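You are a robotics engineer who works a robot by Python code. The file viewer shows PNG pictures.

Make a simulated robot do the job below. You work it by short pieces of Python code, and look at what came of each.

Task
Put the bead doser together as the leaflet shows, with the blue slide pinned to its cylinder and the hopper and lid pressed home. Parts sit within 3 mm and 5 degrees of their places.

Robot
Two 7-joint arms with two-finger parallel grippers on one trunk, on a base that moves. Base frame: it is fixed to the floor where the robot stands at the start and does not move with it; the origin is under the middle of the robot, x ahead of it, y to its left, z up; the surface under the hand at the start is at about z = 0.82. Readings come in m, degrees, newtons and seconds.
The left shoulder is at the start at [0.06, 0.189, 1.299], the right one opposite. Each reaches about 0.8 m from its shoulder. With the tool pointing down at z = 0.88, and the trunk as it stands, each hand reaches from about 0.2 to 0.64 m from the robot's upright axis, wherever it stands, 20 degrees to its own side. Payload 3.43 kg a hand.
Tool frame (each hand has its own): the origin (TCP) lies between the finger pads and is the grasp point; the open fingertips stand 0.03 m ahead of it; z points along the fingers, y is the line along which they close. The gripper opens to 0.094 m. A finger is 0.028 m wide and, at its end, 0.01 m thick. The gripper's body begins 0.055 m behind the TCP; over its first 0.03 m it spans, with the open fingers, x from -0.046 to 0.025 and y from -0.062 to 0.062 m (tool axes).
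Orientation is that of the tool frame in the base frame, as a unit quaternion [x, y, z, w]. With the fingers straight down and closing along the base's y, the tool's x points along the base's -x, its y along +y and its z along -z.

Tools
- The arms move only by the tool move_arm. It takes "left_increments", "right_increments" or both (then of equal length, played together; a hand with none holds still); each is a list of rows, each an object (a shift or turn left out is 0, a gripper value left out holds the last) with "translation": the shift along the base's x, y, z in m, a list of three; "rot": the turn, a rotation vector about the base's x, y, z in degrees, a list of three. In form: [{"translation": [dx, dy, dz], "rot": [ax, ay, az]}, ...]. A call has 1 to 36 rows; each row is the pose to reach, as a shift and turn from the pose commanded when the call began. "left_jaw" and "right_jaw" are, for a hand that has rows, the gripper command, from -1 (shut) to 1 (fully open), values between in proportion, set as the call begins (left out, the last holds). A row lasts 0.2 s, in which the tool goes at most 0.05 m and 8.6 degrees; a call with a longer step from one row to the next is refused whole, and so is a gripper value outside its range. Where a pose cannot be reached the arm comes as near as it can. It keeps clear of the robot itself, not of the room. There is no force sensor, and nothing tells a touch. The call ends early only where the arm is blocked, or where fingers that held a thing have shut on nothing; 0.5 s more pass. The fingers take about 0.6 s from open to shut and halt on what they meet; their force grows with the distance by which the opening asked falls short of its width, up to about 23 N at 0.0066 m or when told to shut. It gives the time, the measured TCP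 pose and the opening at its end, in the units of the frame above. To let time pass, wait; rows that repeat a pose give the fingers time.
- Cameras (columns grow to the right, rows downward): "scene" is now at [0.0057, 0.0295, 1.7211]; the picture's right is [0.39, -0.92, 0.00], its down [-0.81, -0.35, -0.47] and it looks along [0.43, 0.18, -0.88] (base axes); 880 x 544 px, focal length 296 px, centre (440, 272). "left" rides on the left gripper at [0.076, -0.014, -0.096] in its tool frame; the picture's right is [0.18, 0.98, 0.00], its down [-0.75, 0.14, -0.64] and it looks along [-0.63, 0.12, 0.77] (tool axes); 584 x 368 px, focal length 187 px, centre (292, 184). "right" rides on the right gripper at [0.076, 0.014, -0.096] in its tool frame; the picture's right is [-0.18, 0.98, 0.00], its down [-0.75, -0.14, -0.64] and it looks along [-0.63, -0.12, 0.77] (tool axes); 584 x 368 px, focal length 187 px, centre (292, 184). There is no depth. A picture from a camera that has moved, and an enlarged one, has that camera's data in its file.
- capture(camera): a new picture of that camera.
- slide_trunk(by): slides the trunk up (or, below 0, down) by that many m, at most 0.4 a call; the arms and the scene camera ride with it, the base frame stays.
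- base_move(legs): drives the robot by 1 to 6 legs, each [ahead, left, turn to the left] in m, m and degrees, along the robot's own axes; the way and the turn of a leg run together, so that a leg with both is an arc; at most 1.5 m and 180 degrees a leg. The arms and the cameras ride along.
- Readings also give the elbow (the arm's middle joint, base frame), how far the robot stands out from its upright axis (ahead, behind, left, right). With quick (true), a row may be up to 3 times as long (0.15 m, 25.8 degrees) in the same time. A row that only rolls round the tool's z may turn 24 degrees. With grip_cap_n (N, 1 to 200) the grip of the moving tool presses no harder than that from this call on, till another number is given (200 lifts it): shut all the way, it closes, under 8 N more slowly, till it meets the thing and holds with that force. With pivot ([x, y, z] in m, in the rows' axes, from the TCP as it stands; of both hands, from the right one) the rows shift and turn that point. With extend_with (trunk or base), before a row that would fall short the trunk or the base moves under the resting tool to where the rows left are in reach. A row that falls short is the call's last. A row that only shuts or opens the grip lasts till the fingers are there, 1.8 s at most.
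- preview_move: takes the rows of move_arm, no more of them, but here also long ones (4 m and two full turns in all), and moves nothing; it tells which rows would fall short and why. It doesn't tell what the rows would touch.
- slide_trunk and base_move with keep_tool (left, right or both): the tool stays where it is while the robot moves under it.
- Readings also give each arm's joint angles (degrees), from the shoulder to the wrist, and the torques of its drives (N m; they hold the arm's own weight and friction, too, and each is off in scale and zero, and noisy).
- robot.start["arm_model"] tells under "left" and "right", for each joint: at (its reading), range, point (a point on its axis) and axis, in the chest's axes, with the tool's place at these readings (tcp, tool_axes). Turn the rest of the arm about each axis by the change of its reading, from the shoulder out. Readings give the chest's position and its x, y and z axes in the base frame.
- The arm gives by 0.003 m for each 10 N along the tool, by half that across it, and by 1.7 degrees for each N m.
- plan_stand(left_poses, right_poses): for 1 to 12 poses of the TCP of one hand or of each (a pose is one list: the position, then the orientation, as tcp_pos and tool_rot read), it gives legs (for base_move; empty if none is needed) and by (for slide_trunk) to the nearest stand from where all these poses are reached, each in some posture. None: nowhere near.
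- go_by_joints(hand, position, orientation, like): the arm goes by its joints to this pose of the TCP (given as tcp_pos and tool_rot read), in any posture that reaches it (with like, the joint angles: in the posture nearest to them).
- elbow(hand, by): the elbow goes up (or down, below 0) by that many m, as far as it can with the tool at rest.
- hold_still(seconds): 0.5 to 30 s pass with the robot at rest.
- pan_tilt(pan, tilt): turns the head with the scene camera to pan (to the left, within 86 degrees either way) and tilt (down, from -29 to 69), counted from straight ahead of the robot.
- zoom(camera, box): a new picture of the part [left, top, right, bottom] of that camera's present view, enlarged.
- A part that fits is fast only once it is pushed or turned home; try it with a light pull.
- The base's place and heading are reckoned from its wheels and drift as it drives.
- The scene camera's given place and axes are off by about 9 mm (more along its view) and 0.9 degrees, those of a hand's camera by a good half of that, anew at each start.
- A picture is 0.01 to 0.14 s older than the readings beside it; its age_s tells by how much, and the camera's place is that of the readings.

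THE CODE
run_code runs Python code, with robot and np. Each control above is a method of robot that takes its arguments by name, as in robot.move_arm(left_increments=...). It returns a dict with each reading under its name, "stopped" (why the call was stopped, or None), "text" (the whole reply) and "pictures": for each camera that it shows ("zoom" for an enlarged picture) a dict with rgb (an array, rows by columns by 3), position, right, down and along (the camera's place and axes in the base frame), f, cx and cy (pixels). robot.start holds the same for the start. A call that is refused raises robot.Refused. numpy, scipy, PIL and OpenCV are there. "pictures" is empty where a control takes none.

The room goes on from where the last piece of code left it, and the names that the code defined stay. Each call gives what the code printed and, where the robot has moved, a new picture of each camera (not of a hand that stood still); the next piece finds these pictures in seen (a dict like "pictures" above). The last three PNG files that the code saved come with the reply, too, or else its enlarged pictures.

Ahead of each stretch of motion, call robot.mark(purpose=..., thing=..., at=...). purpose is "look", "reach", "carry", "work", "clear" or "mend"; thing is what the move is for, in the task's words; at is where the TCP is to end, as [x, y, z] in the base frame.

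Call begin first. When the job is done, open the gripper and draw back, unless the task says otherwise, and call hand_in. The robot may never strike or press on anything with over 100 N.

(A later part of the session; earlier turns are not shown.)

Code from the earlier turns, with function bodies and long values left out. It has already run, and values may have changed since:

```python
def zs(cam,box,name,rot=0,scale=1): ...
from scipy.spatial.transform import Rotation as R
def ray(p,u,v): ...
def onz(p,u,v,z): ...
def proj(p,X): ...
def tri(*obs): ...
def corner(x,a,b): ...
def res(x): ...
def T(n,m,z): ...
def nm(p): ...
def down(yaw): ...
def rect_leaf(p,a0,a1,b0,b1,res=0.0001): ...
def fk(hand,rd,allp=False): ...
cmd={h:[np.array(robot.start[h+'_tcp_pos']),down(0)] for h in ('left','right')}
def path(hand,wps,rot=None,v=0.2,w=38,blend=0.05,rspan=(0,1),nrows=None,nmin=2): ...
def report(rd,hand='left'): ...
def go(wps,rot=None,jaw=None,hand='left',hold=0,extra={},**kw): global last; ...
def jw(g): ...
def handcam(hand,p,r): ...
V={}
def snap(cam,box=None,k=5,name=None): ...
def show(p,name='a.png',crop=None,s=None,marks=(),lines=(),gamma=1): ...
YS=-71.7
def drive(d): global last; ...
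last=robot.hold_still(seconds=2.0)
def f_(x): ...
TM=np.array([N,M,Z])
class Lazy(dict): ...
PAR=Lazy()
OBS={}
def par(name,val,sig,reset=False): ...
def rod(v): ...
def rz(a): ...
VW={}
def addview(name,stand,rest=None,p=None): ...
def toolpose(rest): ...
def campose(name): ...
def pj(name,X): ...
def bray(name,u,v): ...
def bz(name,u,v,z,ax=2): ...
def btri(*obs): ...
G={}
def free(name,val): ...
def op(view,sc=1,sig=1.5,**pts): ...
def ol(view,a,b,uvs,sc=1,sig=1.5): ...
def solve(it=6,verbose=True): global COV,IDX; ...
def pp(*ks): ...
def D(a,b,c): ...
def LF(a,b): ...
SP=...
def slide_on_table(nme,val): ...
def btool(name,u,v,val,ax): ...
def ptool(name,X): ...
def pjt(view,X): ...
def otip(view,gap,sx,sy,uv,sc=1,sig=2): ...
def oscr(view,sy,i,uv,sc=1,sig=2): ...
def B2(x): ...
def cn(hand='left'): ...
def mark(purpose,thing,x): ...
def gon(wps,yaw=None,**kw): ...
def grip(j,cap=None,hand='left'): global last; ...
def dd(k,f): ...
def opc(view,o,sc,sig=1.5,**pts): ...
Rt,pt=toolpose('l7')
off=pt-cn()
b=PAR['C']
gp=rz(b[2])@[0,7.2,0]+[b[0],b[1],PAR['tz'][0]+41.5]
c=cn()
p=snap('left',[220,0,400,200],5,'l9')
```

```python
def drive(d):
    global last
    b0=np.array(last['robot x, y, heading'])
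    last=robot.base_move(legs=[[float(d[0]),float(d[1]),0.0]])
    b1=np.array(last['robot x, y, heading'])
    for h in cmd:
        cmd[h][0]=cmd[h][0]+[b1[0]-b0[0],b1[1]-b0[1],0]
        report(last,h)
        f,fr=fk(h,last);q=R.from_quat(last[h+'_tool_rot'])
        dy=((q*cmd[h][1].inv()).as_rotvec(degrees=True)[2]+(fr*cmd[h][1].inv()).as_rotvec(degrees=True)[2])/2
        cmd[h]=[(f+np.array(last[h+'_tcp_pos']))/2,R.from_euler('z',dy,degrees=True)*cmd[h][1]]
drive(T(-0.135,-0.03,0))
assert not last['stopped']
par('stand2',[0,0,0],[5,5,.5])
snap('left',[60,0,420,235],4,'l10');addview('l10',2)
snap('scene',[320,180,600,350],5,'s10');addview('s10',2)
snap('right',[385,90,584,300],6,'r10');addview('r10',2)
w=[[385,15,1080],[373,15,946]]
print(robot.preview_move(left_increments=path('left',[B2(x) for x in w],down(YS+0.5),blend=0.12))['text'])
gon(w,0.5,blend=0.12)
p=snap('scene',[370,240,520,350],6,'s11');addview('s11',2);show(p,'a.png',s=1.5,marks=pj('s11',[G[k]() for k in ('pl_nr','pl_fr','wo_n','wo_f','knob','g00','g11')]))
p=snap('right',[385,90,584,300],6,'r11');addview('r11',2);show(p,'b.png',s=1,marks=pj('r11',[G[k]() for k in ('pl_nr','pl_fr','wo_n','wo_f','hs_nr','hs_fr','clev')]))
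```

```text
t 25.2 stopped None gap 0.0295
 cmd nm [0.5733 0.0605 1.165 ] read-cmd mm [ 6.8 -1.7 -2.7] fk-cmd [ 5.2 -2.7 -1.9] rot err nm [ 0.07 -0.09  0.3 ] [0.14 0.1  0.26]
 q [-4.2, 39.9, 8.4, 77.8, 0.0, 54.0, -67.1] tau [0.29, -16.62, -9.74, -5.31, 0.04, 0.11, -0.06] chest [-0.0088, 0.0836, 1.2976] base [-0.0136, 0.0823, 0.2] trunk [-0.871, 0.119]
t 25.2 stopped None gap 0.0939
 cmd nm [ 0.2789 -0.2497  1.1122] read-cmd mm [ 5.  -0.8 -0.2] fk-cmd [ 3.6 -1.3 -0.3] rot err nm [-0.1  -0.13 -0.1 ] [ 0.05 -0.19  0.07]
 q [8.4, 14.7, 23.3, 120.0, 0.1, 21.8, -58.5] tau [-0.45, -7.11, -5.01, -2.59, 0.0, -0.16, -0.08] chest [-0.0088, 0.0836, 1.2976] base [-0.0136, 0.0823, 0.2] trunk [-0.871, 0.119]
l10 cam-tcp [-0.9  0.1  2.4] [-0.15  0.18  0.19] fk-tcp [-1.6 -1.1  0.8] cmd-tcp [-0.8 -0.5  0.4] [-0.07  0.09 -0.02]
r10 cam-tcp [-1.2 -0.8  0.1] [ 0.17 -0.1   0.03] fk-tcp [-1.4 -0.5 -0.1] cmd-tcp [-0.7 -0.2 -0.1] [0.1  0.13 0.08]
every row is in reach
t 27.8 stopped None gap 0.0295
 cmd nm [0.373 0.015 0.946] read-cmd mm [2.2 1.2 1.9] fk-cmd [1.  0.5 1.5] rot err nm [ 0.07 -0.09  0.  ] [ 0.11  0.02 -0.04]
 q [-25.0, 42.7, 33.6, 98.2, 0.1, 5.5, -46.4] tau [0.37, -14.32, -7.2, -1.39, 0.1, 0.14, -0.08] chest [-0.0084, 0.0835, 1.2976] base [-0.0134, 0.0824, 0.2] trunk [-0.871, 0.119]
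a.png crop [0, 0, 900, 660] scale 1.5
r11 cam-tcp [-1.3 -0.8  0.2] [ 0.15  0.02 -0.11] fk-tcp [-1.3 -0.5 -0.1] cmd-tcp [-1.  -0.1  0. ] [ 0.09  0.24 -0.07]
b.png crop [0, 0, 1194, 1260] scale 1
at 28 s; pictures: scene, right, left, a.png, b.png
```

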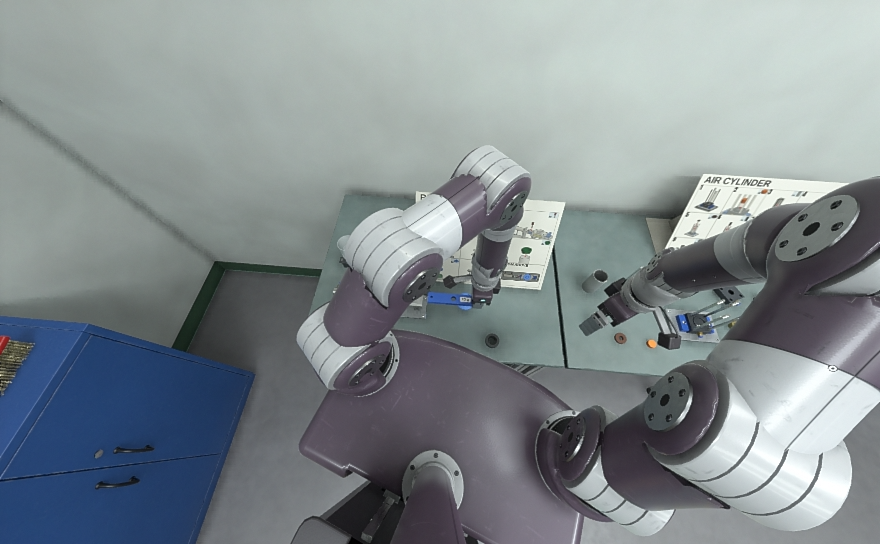

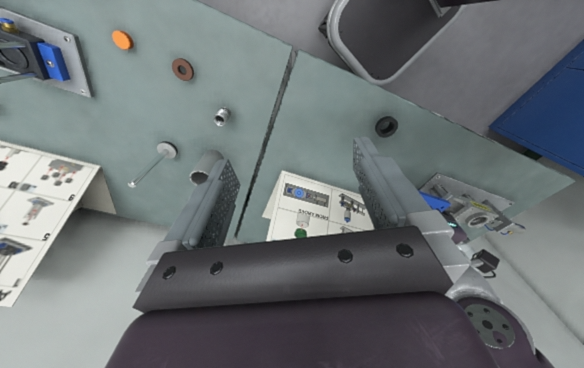

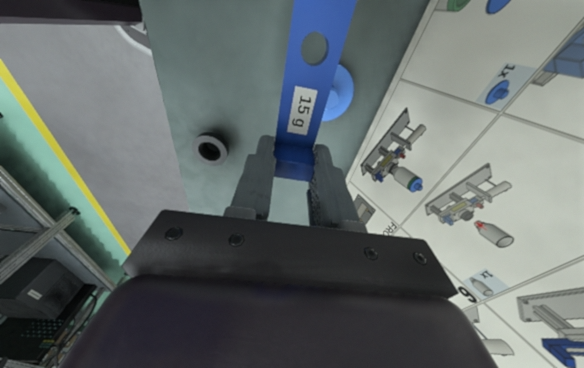

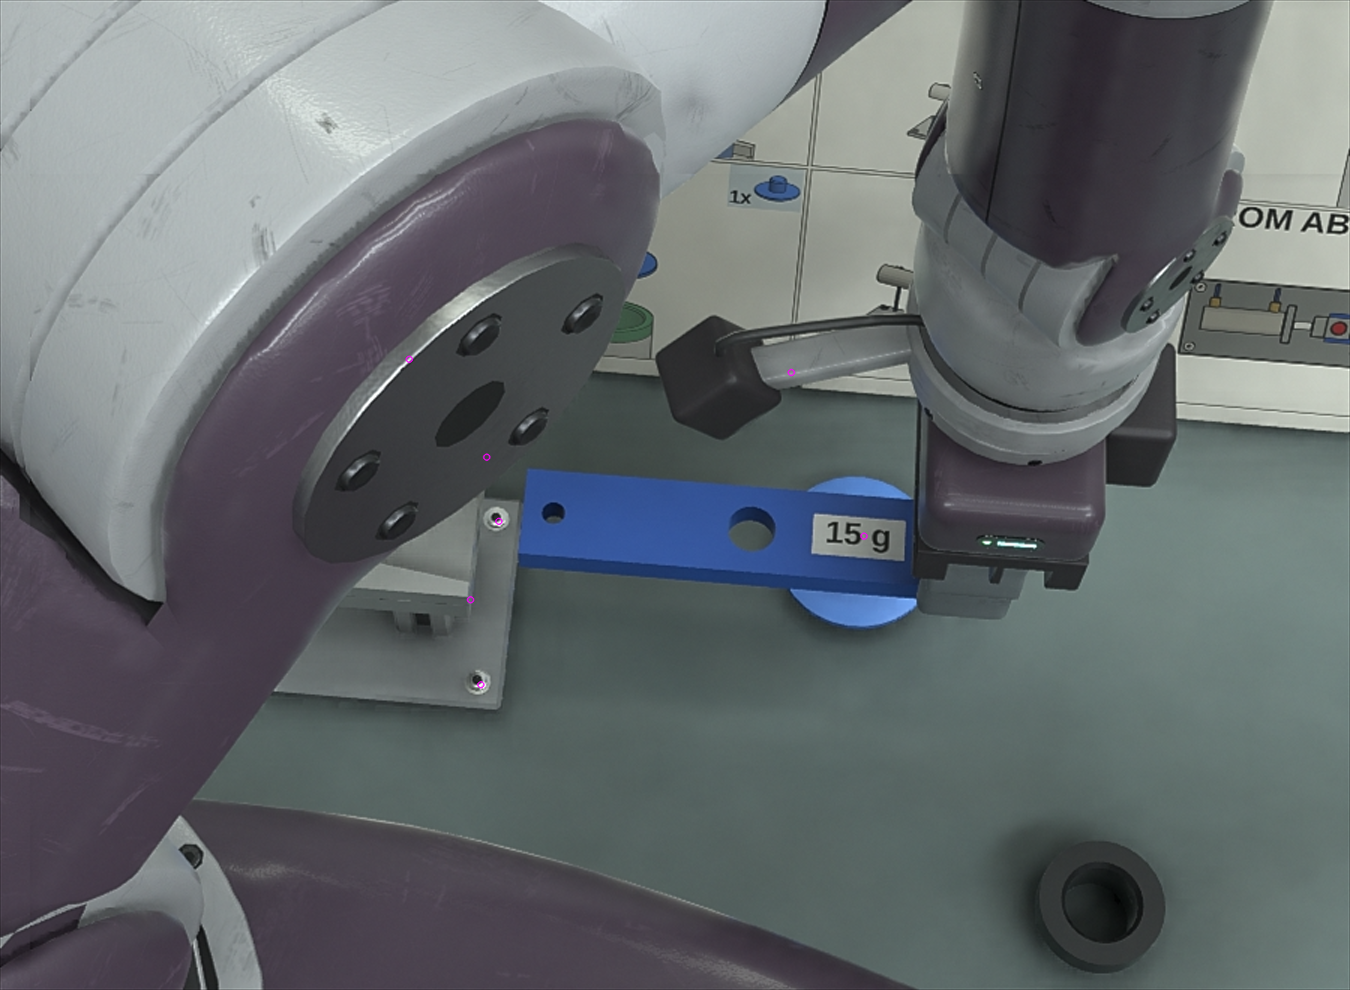

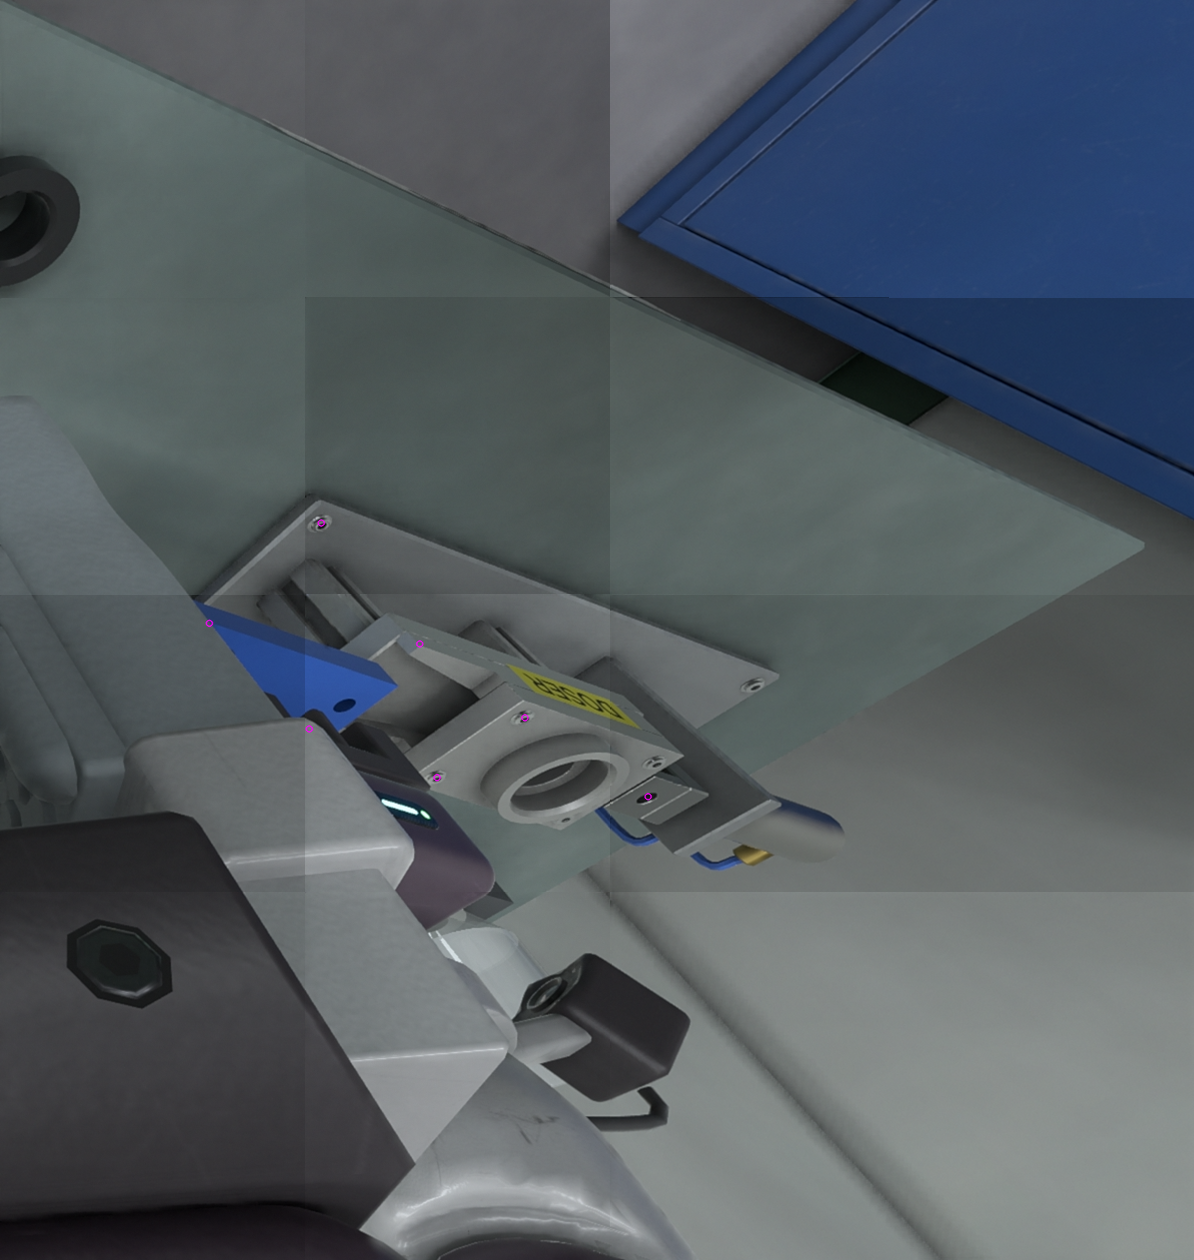

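```python
p=snap('left',[180,0,584,300],4,'l11');addview('l11',2)
show(p,'a.png',s=0.9,marks=pj('l11',[G[k]() for k in ('g11','g12','g22','g21','g23')]))
show(V['r11'],'b.png',[280,490,800,850],2.7,gamma=0.8)
show(V['s11'],'c.png',[220,290,630,490],3.5,gamma=0.8)
```

```text
l11 cam-tcp [-0.4 -0.6  1.2] [-0.14  0.15  0.11] fk-tcp [-1.2 -0.7 -0.4] cmd-tcp [-2.2 -1.2 -1.9] [-0.07  0.09 -0.  ]
a.png crop [0, 0, 1616, 1200] scale 0.9
b.png crop [280, 490, 800, 850] scale 2.7
c.png crop [220, 290, 630, 490] scale 3.5
at 28 s; pictures: a.png, b.png, c.png
```

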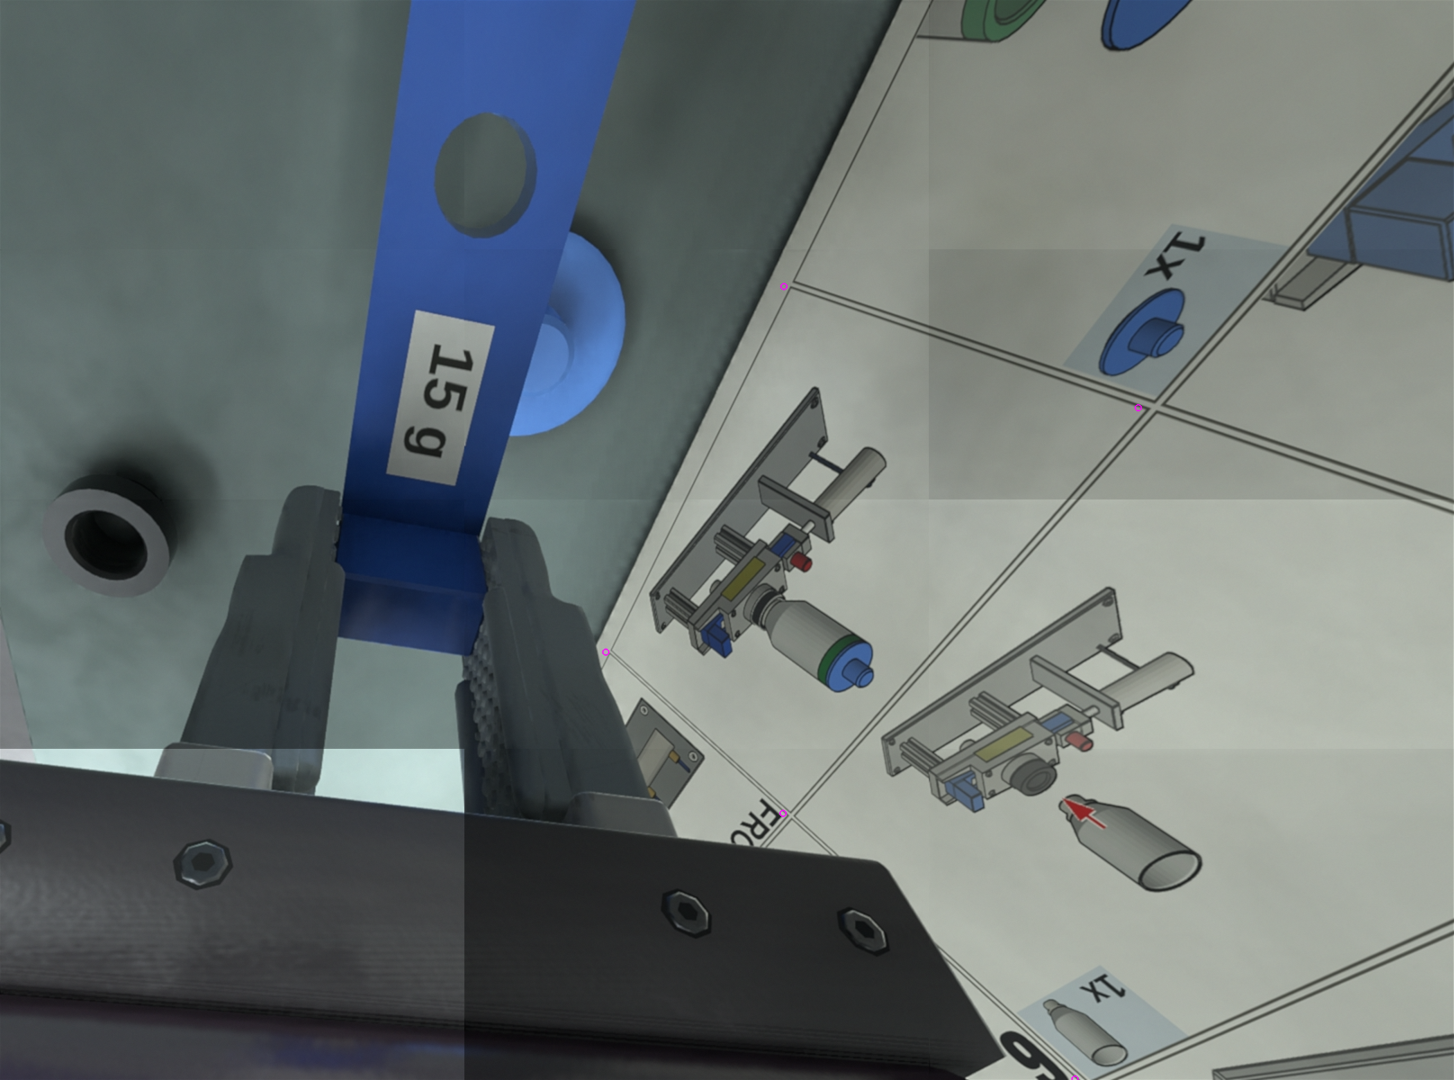

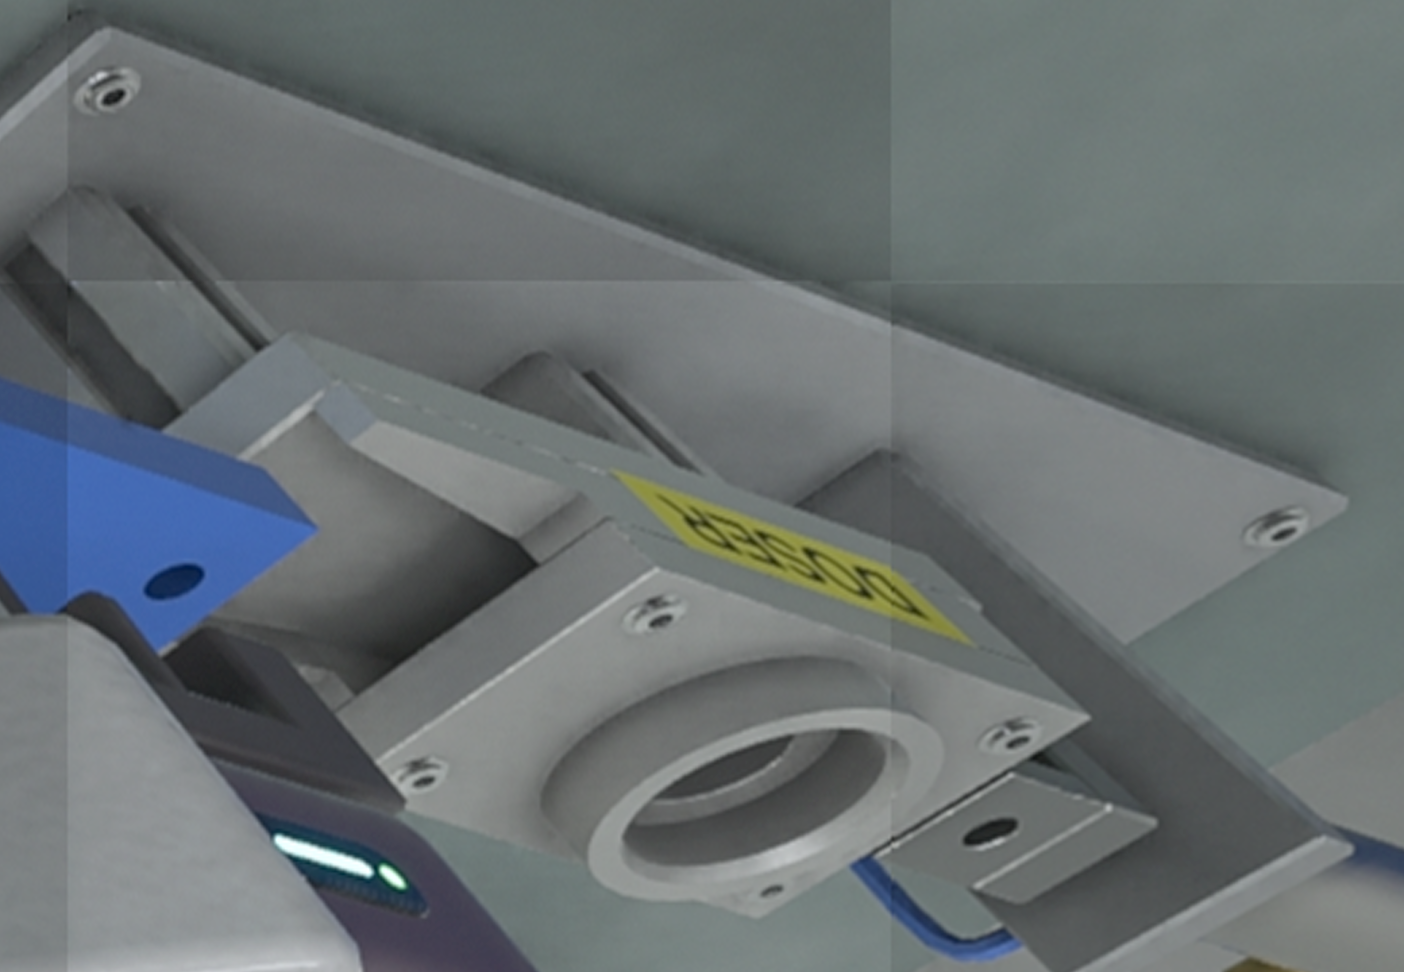

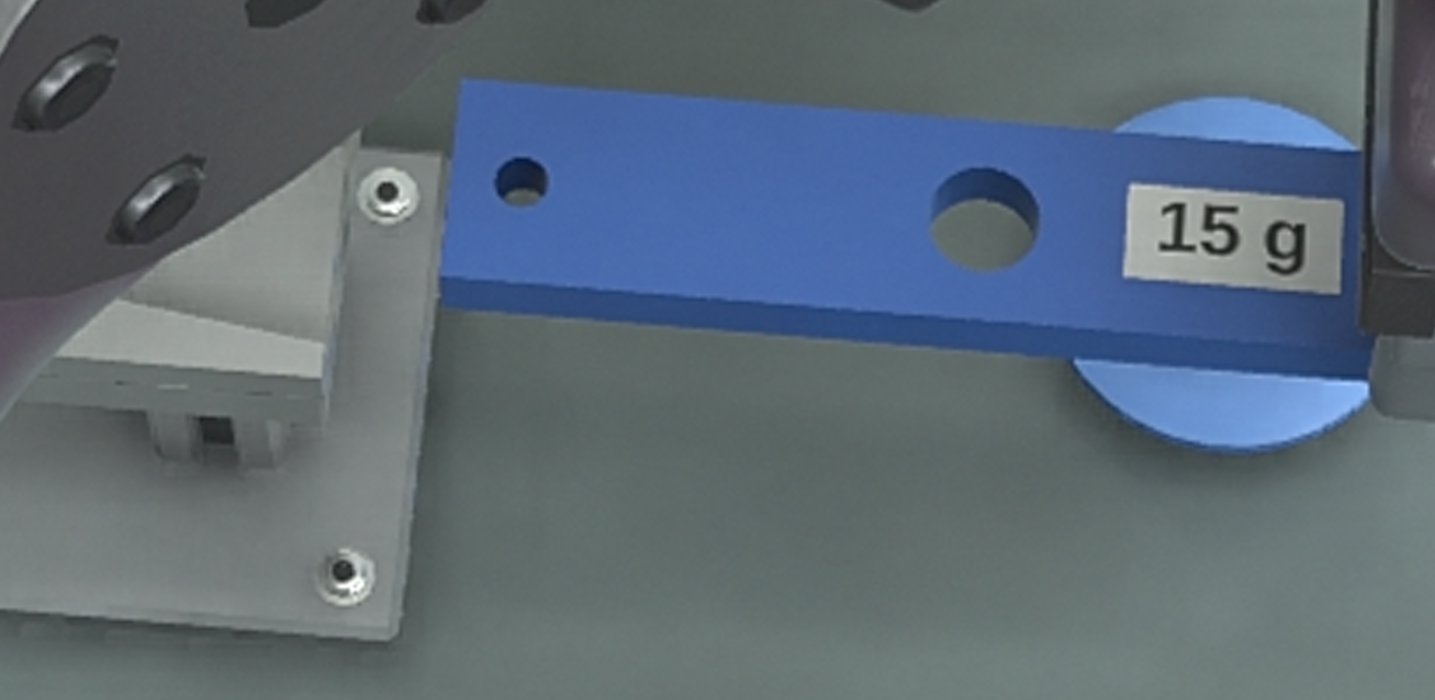

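```python
par('hS',[-7.2,0,41.5,0,0,0],[3,.4,3,1,1,1])
SW=np.array([[0,1,0],[1,0,0],[0,0,-1.]])
def held(rest,hp,X):
    Rt,pt=toolpose(rest);h=PAR[hp];return (np.array(X,float)@(rod(h[3:])@SW).T+h[:3])@Rt.T+pt
def slide_in_hand(pre,rest,hp='hS'):
    for k,f in SP.items(): G[pre+k]=lambda f=f:held(rest,hp,f(PAR['sd']))
slide_in_hand('D','l8');slide_in_hand('E','l11')
op('l8',sig=1,Dl2n=(377.5,431),Dl2f=(487.5,453.5),Dl1n=(337,658),Dl1f=(433,675))
ol('l8','Dnn','Drn',[(371.5,0),(329,316),(286,632)],sig=1);ol('l8','Dnf','Drf',[(684,0),(592,316),(500,632)],sig=1)
OBS['l8','ontable']=lambda:np.array([G['D'+k]()[2]-PAR['tz'][0] for k in ('un','unn','unf')])/0.15
op('l11',sc=.9,sig=3,g11=(792,285),g12=(1155,407),g21=(609,652),g22=(789.5,815))
op('l11',sc=.9,sig=1,El2n=(415.5,310),El2f=(495,326),El1n=(386.5,473.5),El1f=(455.5,486))
oscr('l11',-1,1,(203,862.5),.9,1);oscr('l11',1,1,(687.5,912),.9,1);oscr('l11',1,2,(865,929),.9,1)
opc('r11',[280,490],2.7,sig=.7,pl_nr=(114,96),pl_nl=(1283,533),hs_nr=(661,621),hs_fr=(423,781),hs_nl=(1018,742),hs_fl=(771,890),clev=(990,833),Eh=(175,582))
opc('r11',[280,490],2.7,sig=1,top_nr=(659,566),top_nl=(1091,717),top_fl=(756,917),roof_n=(610,518),slot_n=(537,564),wo_n=(380,421),wi_n=(351,443),so_n=(341,379),sb_n=(291,332),wr_n=(514,538),Enn=(319,526),Eunn=(261,467))
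opc('s11',[220,290],3.5,sig=.7,pl_nr=(343,571),pl_fr=(386,191),Eh=(522,182),Eb=(985,219),Enn=(440,276),Enf=(462,78),Eunn=(442,308),El2f=(1129,183),El2n=(1123,276),El1f=(1344,199),El1n=(1340,294),wo_n=(321,380),wi_n=(324,347))
op('s11',sc=1.5,g12=(807.5,170))
solve();pp('stand2','dos','dw','dz','sd','hS','tz','n_l11','mount_left')
def inD(X): d=PAR['dos'];return (np.array(X)-[d[0],d[1],PAR['tz'][0]])@rz(d[2])
def sdev(f):
    PAR.used=set();r0=np.ravel(f());us=list(PAR.used);PAR.used=None;J=[];ii=[]
    for k in us:
        x=PAR[k]
        for j in range(len(x)):
            x[j]+=1e-4;J.append((np.ravel(f())-r0)/1e-4);x[j]-=1e-4;ii.append(IDX[k].start+j)
    J=np.array(J);return r0.round(2),np.sqrt(np.diag(J.T@COV[np.ix_(ii,ii)]@J)).round(2)
def slide_state(rest,hp='hS'):
    for nme,y in (('nose',150),('tab',7.2)): print(nme,*sdev(lambda:inD(held(rest,hp,[0,y,0]))-[0,0,PAR['dz'][1]]))
    print('roll',sdev(lambda:np.degrees((held(rest,hp,[1,0,0])-held(rest,hp,[0,0,0]))[2])))
def tc(rest):
    Rt,pt=toolpose(rest);c=VW[rest]['cmd'];print(rest,'true',pt.round(2),'true-cmd',(pt-TM@c[0]*1000).round(2),R.from_matrix(Rt@(TM@c[1].as_matrix()).T).as_rotvec(degrees=True).round(2))
slide_state('l11');tc('l11')
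```

```text
rms 0.48 bad {('r1', 'pin'): np.float64(1.7)}
stand2 [-0.78 -2.18  0.16] +- [0.84 1.05 0.1 ]
dos [373.14 259.63   0.52] +- [0.71 0.7  0.09]
dw [ 25.78  44.64 -84.78  15.12  21.09] +- [0.07 0.15 0.24 0.12 0.11]
dz [57.98 68.96 76.97 82.03 91.96] +- [0.68 0.66 0.65 0.65 0.65]
sd [149.75 139.78  74.92  14.51  14.95  11.65  34.36] +- [0.41 0.41 0.33 0.32 0.06 0.25 0.49]
hS [-6.3   0.25 42.78 -0.37 -0.27  0.17] +- [0.52 0.16 0.94 0.34 0.12 0.11]
tz [820.51] +- [0.98]
n_l11 [-0.41 -0.09 -0.74 -0.01  0.   -0.  ] +- [0.65 0.66 0.55 0.09 0.1  0.09]
mount_left [ 0.16  0.72  0.31  0.08 -0.13  0.12] +- [0.21 0.43 0.89 0.09 0.09 0.06]
nose [  -1.41 -101.23   14.78] [0.2  0.53 0.38]
tab [  -1.35 -244.02   15.46] [0.38 0.53 0.5 ]
roll (array([0.39]), array([0.35]))
l11 true [373.74  14.7  947.75] true-cmd [ 0.74 -0.3   1.75] [-0.01 -0.01  0.22]
at 28 s; pictures: none, as the robot has not moved
```

```python
def rel(d,rv=(0,0,0)):
    p=cn()+rz(PAR['dos'][2]-PAR['stand2'][2])@np.array(d,float)
    return p,R.from_rotvec(TM.T@np.array(rv,float),degrees=True)*cmd['left'][1]
p1,r1_=rel([1.55,46,-15.0],[0.25,0.25,0])
gon([p1],rot=r1_,v=0.06)
snap('left',[180,0,584,300],4,'l12');addview('l12',2)
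snap('scene',[370,240,520,350],6,'s12');addview('s12',2)
snap('right',[400,160,530,260],6,'r12');addview('r12',2)
slide_in_hand('F','l12');slide_state('l12')
show(V['l12'],'a.png',s=0.9,marks=pj('l12',[G[k]() for k in ('g11','g12','g22','g21','g23')]))
show(V['r12'],'b.png',[190,70,710,430],2.7,gamma=0.8)
show(V['s12'],'c.png',[220,290,630,490],3.5,gamma=0.8)
```

```text
t 30.2 stopped None gap 0.0295
 cmd nm [0.3743 0.061  0.931 ] read-cmd mm [-0.2 -0.4  2.2] fk-cmd [-0.5 -1.   1.1] rot err nm [ 0.4   0.22 -0.09] [ 0.35  0.14 -0.14]
 q [-19.0, 41.4, 39.8, 98.4, -9.7, 1.0, -42.7] tau [-0.09, -13.42, -5.79, -0.82, -0.01, 0.17, 0.02] chest [-0.0083, 0.0836, 1.2979] base [-0.0134, 0.0824, 0.2] trunk [-0.871, 0.119]
l12 cam-tcp [-0.2  0.5  0.4] [-0.18 -0.02  0.19] fk-tcp [-0.3 -0.6 -1.1] cmd-tcp [ 0.2  0.4 -2.2] [-0.4  -0.22  0.09]
r12 cam-tcp [-1.3 -0.8  0.1] [ 0.05 -0.09 -0.11] fk-tcp [-1.4 -0.5 -0.2] cmd-tcp [-1.2 -0.2  0. ] [-0.01  0.11 -0.07]
Traceback (most recent call last):
  File "code33", line 9, in <module>
    slide_in_hand('F','l12');slide_state('l12')
                             ~~~~~~~~~~~^^^^^^^
  File "code32", line 28, in slide_state
    for nme,y in (('nose',150),('tab',7.2)): print(nme,*sdev(lambda:inD(held(rest,hp,[0,y,0]))-[0,0,PAR['dz'][1]]))
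                                                        ~~~~^^^^^^^^^^^^^^^^^^^^^^^^^^^^^^^^^^^^^^^^^^^^^^^^^^^^^^
  File "code32", line 25, in sdev
    x[j]+=1e-4;J.append((np.ravel(f())-r0)/1e-4);x[j]-=1e-4;ii.append(IDX[k].start+j)
                                                                      ~~~^^^
KeyError: 'n_l12'
at 30 s; pictures: scene, left, 265_zoom.png, 266_zoom.png, 267_zoom.png
```

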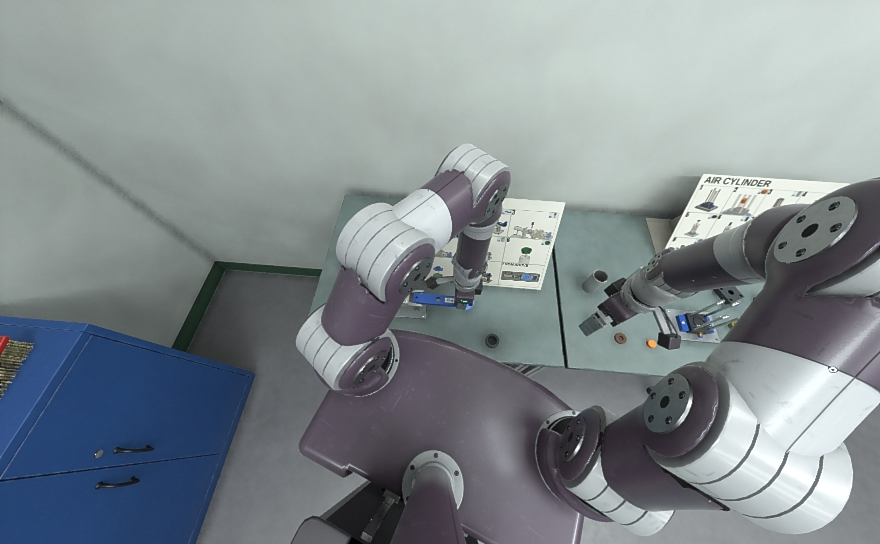

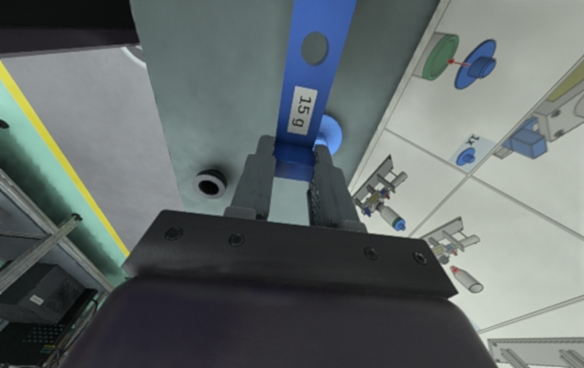

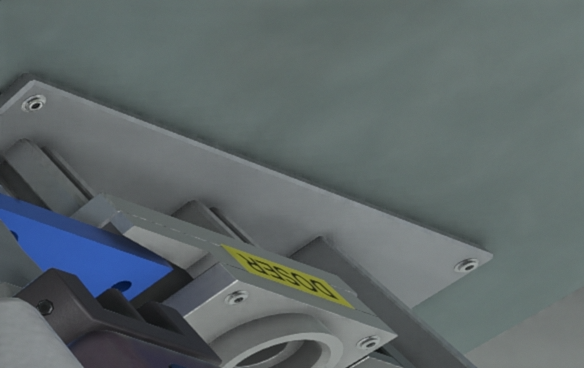

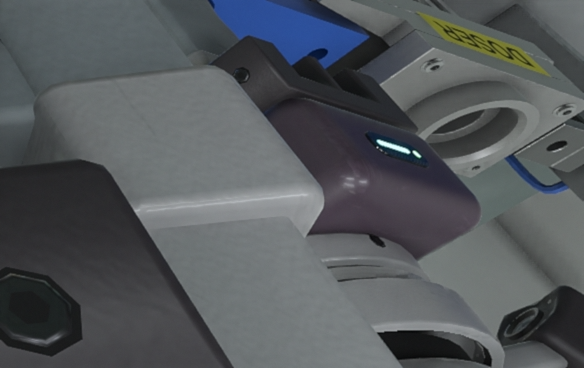

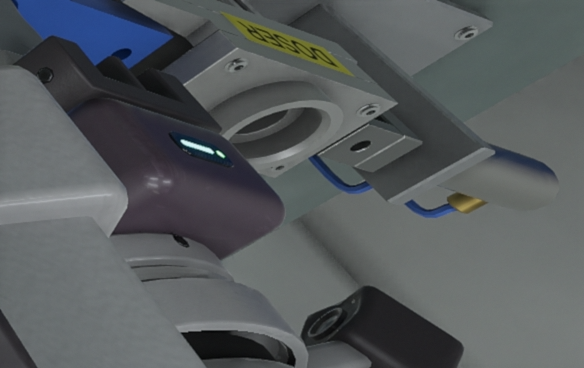

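```python
solve(2);slide_state('l12')
show(V['l12'],'a.png',s=0.9,marks=pj('l12',[G[k]() for k in ('g11','g12','g22','g21','g23')]))
show(V['r12'],'b.png',[190,70,710,430],2.7,gamma=0.8)
show(V['s12'],'c.png',[200,280,560,480],4,gamma=0.8)
```

```text
rms 0.48 bad {('r1', 'pin'): np.float64(1.7)}
nose [ -1.99 -55.74   1.84] [1.12 1.17 1.05]
tab [  -2.05 -198.54    1.1 ] [1.06 1.17 1.03]
roll (array([-0.09]), array([0.35]))
a.png crop [0, 0, 1616, 1200] scale 0.9
b.png crop [190, 70, 710, 430] scale 2.7
c.png crop [200, 280, 560, 480] scale 4
at 30 s; pictures: a.png, b.png, c.png
```

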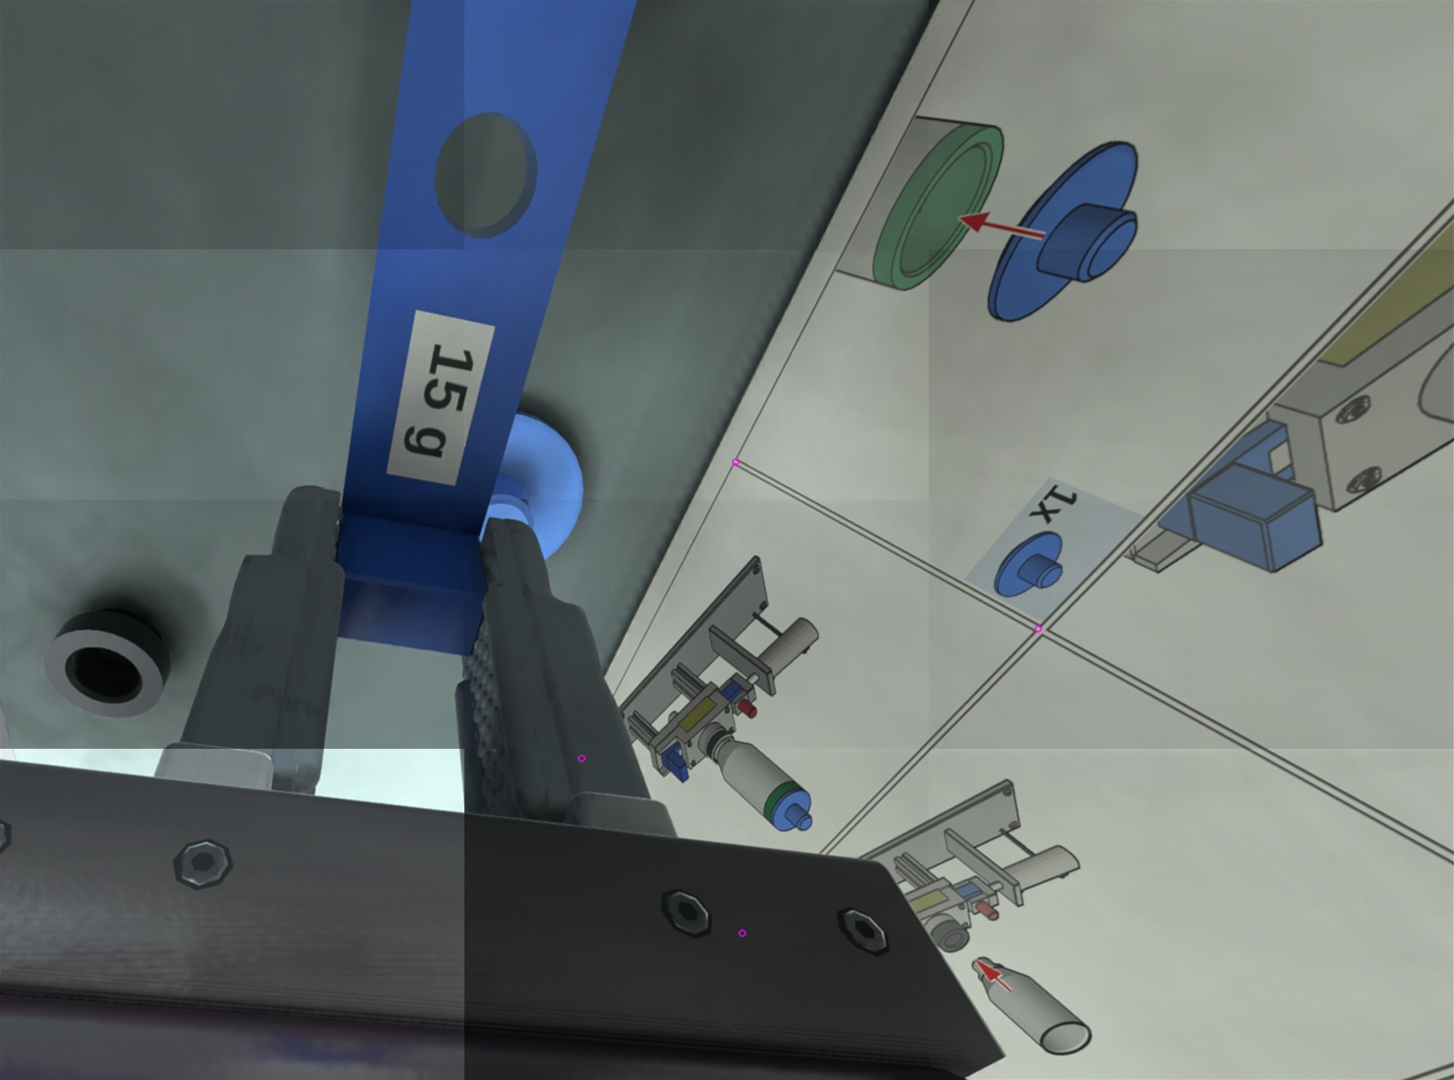

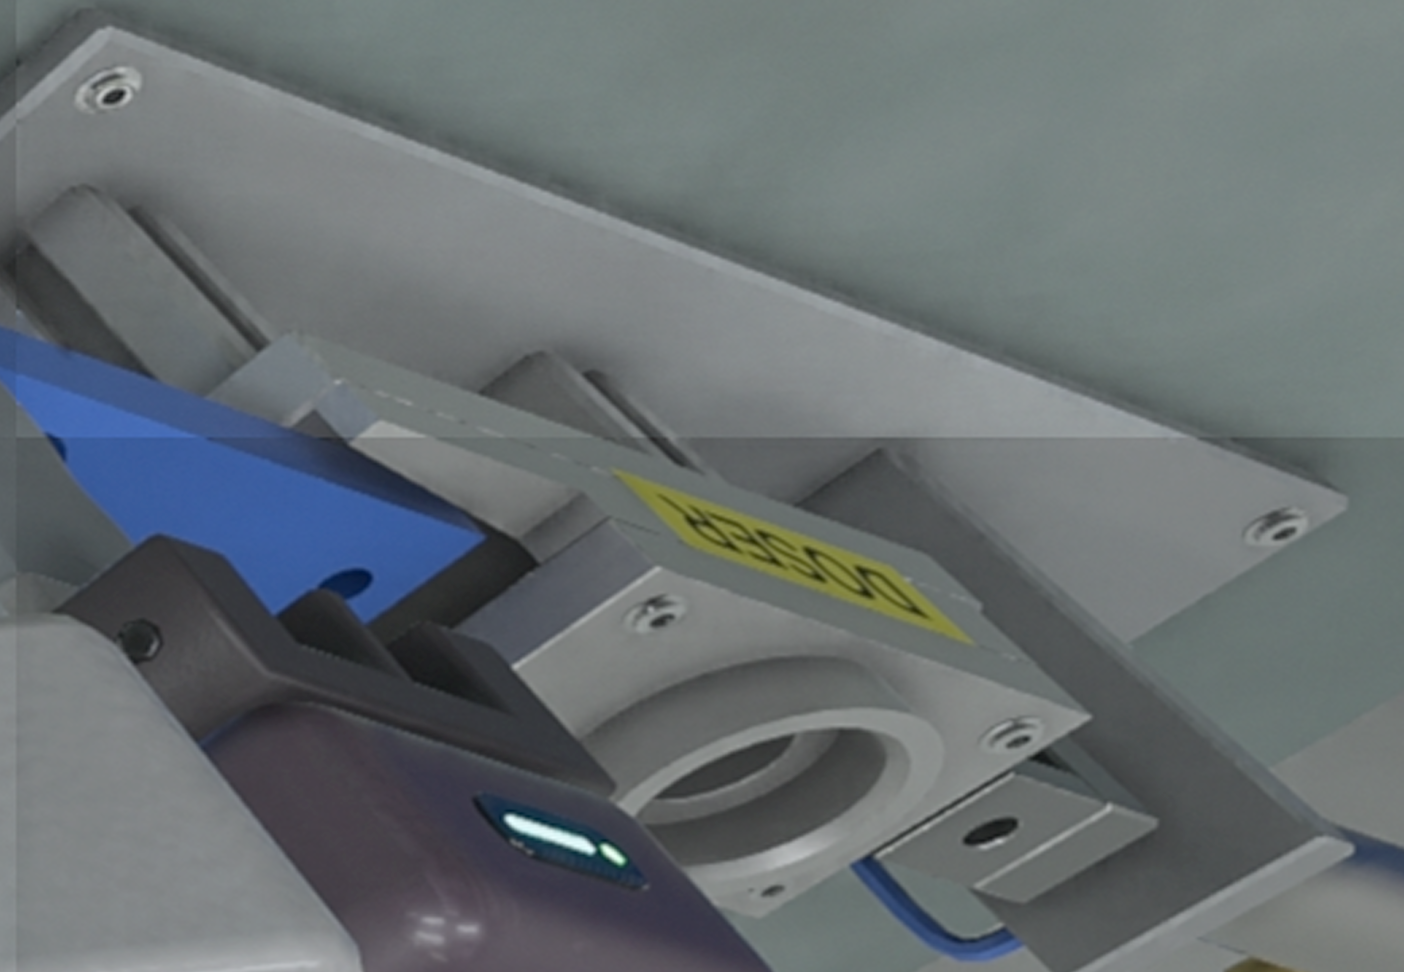

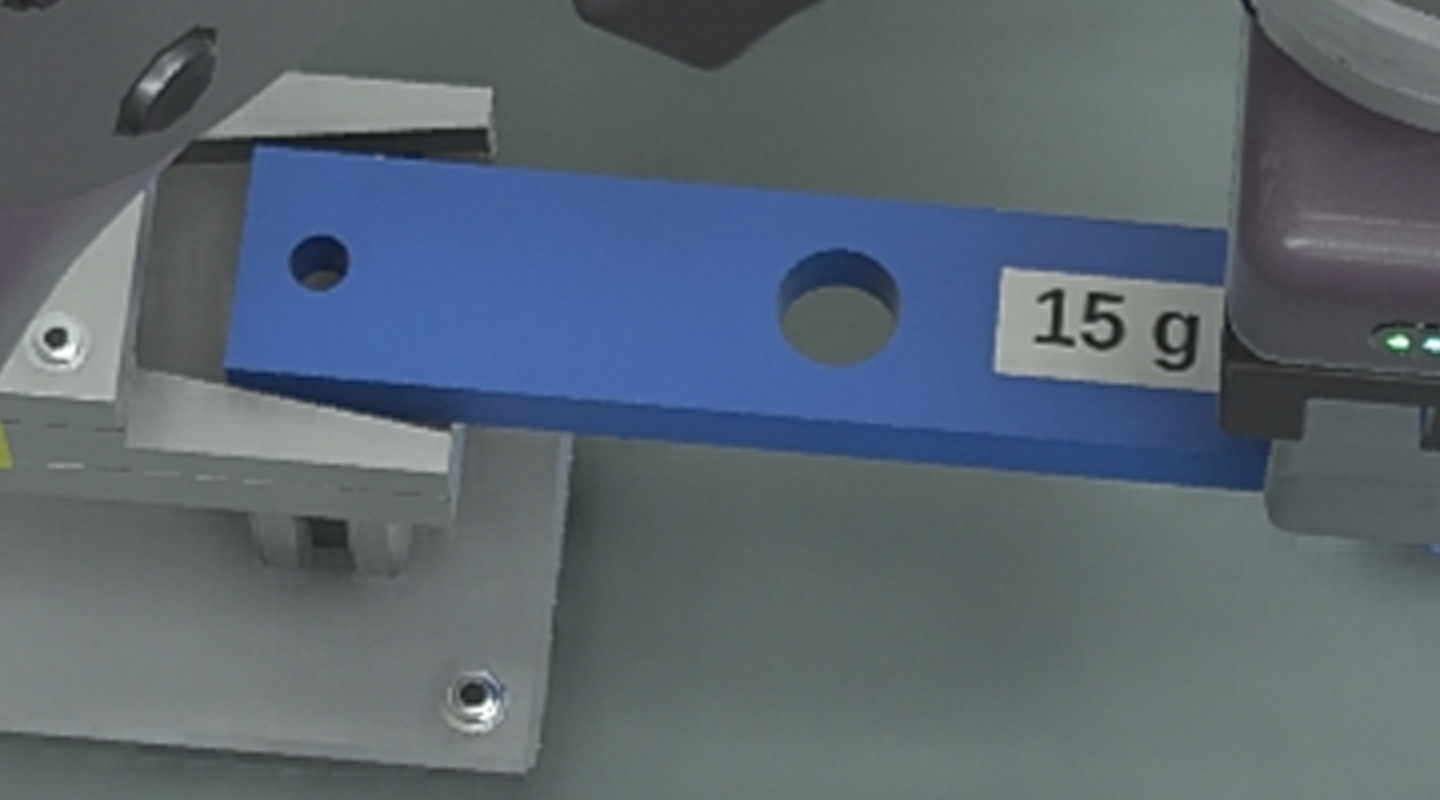

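```python
op('l12',sc=.9,sig=3,g11=(737,461),g12=(1041,629))
opc('r12',[190,70],2.7,sig=.7,pl_nr=(114,96),pl_nl=(1283,533),hs_nr=(661,621),hs_nl=(1018,742),hs_fl=(771,890),clev=(990,833),Fh=(344,586))
opc('r12',[190,70],2.7,sig=1,top_nr=(659,566),top_nl=(1091,717),roof_n=(610,518),slot_n=(537,564),wo_n=(380,421),wi_n=(351,443),so_n=(341,379),sb_n=(291,332),wr_n=(514,538),Fnn=(488,535))
opc('s12',[200,280],4,sig=.7,pl_nr=(473,695),hs_nr=(56,338),Fh=(319,263),Fb=(838,307),Fnn=(225,367),Fnf=(255,145),Fl2f=(1003,267),Fl2n=(995,372),wo_n=(447,474),wi_n=(452,437),wo_f=(492,89),wi_f=(489,127),top_nr=(116,402))
ol('s12','Funn','Fun',[np.array(x)/4+[200,280] for x in [(600,436),(1260,491)]],sig=.7)
solve();slide_state('l12');tc('l12');pp('dz','sd','dw')
```

```text
rms 0.47 bad {('r1', 'pin'): np.float64(1.7)}
nose [ -1.37 -56.05   0.85] [0.19 0.46 0.38]
tab [  -1.58 -198.84    0.17] [0.31 0.46 0.49]
roll (array([-0.12]), array([0.34]))
l12 true [373.4   59.47 932.82] true-cmd [-0.87 -1.53  1.82] [0.29 0.22 0.12]
dz [58.33 69.23 77.29 82.36 92.25] +- [0.62 0.61 0.6  0.6  0.6 ]
sd [149.77 139.8   74.96  14.52  14.96  11.69  34.41] +- [0.39 0.39 0.33 0.32 0.06 0.24 0.49]
dw [ 25.79  44.7  -84.79  15.1   21.08] +- [0.06 0.14 0.21 0.11 0.1 ]
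at 30 s; pictures: none, as the robot has not moved
```

```python
mark('work','blue slide',rel([1.5,131,0])[0])
p1,_=rel([1.4,5,-0.1]);p2,_=rel([1.4,17,-0.1])
gon([p1,p2],0.55,v=0.03,rspan=(0,0.4),blend=0.003)
snap('left',[180,0,584,300],4,'l13');addview('l13',2)
snap('scene',[370,240,520,350],6,'s13');addview('s13',2)
snap('right',[400,160,530,260],6,'r13');addview('r13',2)
show(V['r13'],'b.png',[190,70,710,430],2.7,gamma=0.8)
show(V['s13'],'c.png',[200,280,560,480],4,gamma=0.8)
```

```text
t 31.5 stopped None gap 0.0295
 cmd nm [0.3756 0.078  0.9309] read-cmd mm [ 0.8 -0.5  1. ] fk-cmd [ 0.4 -0.   0.6] rot err nm [ 0.32 -0.05 -0.05] [ 0.36 -0.06 -0.09]
 q [-16.0, 35.5, 49.7, 93.7, -11.6, 1.2, -43.7] tau [0.14, -12.38, -6.11, -0.81, -0.03, 0.13, 0.0] chest [-0.0083, 0.0836, 1.2979] base [-0.0134, 0.0824, 0.2] trunk [-0.871, 0.119]
l13 cam-tcp [-0.4  1.2  0.8] [-0.11  0.06  0.09] fk-tcp [-0.5  0.4 -0.4] cmd-tcp [-0.8  0.5 -1. ] [-0.32  0.05  0.05]
r13 cam-tcp [ 0.6 -0.2 -1.6] [ 0.03 -0.04 -0.15] fk-tcp [ 0.6 -1.3 -1.6] cmd-tcp [ 0.5 -0.7 -1.6] [-0.01  0.11 -0.07]
b.png crop [190, 70, 710, 430] scale 2.7
c.png crop [200, 280, 560, 480] scale 4
at 31 s; pictures: scene, left, b.png, c.png
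```

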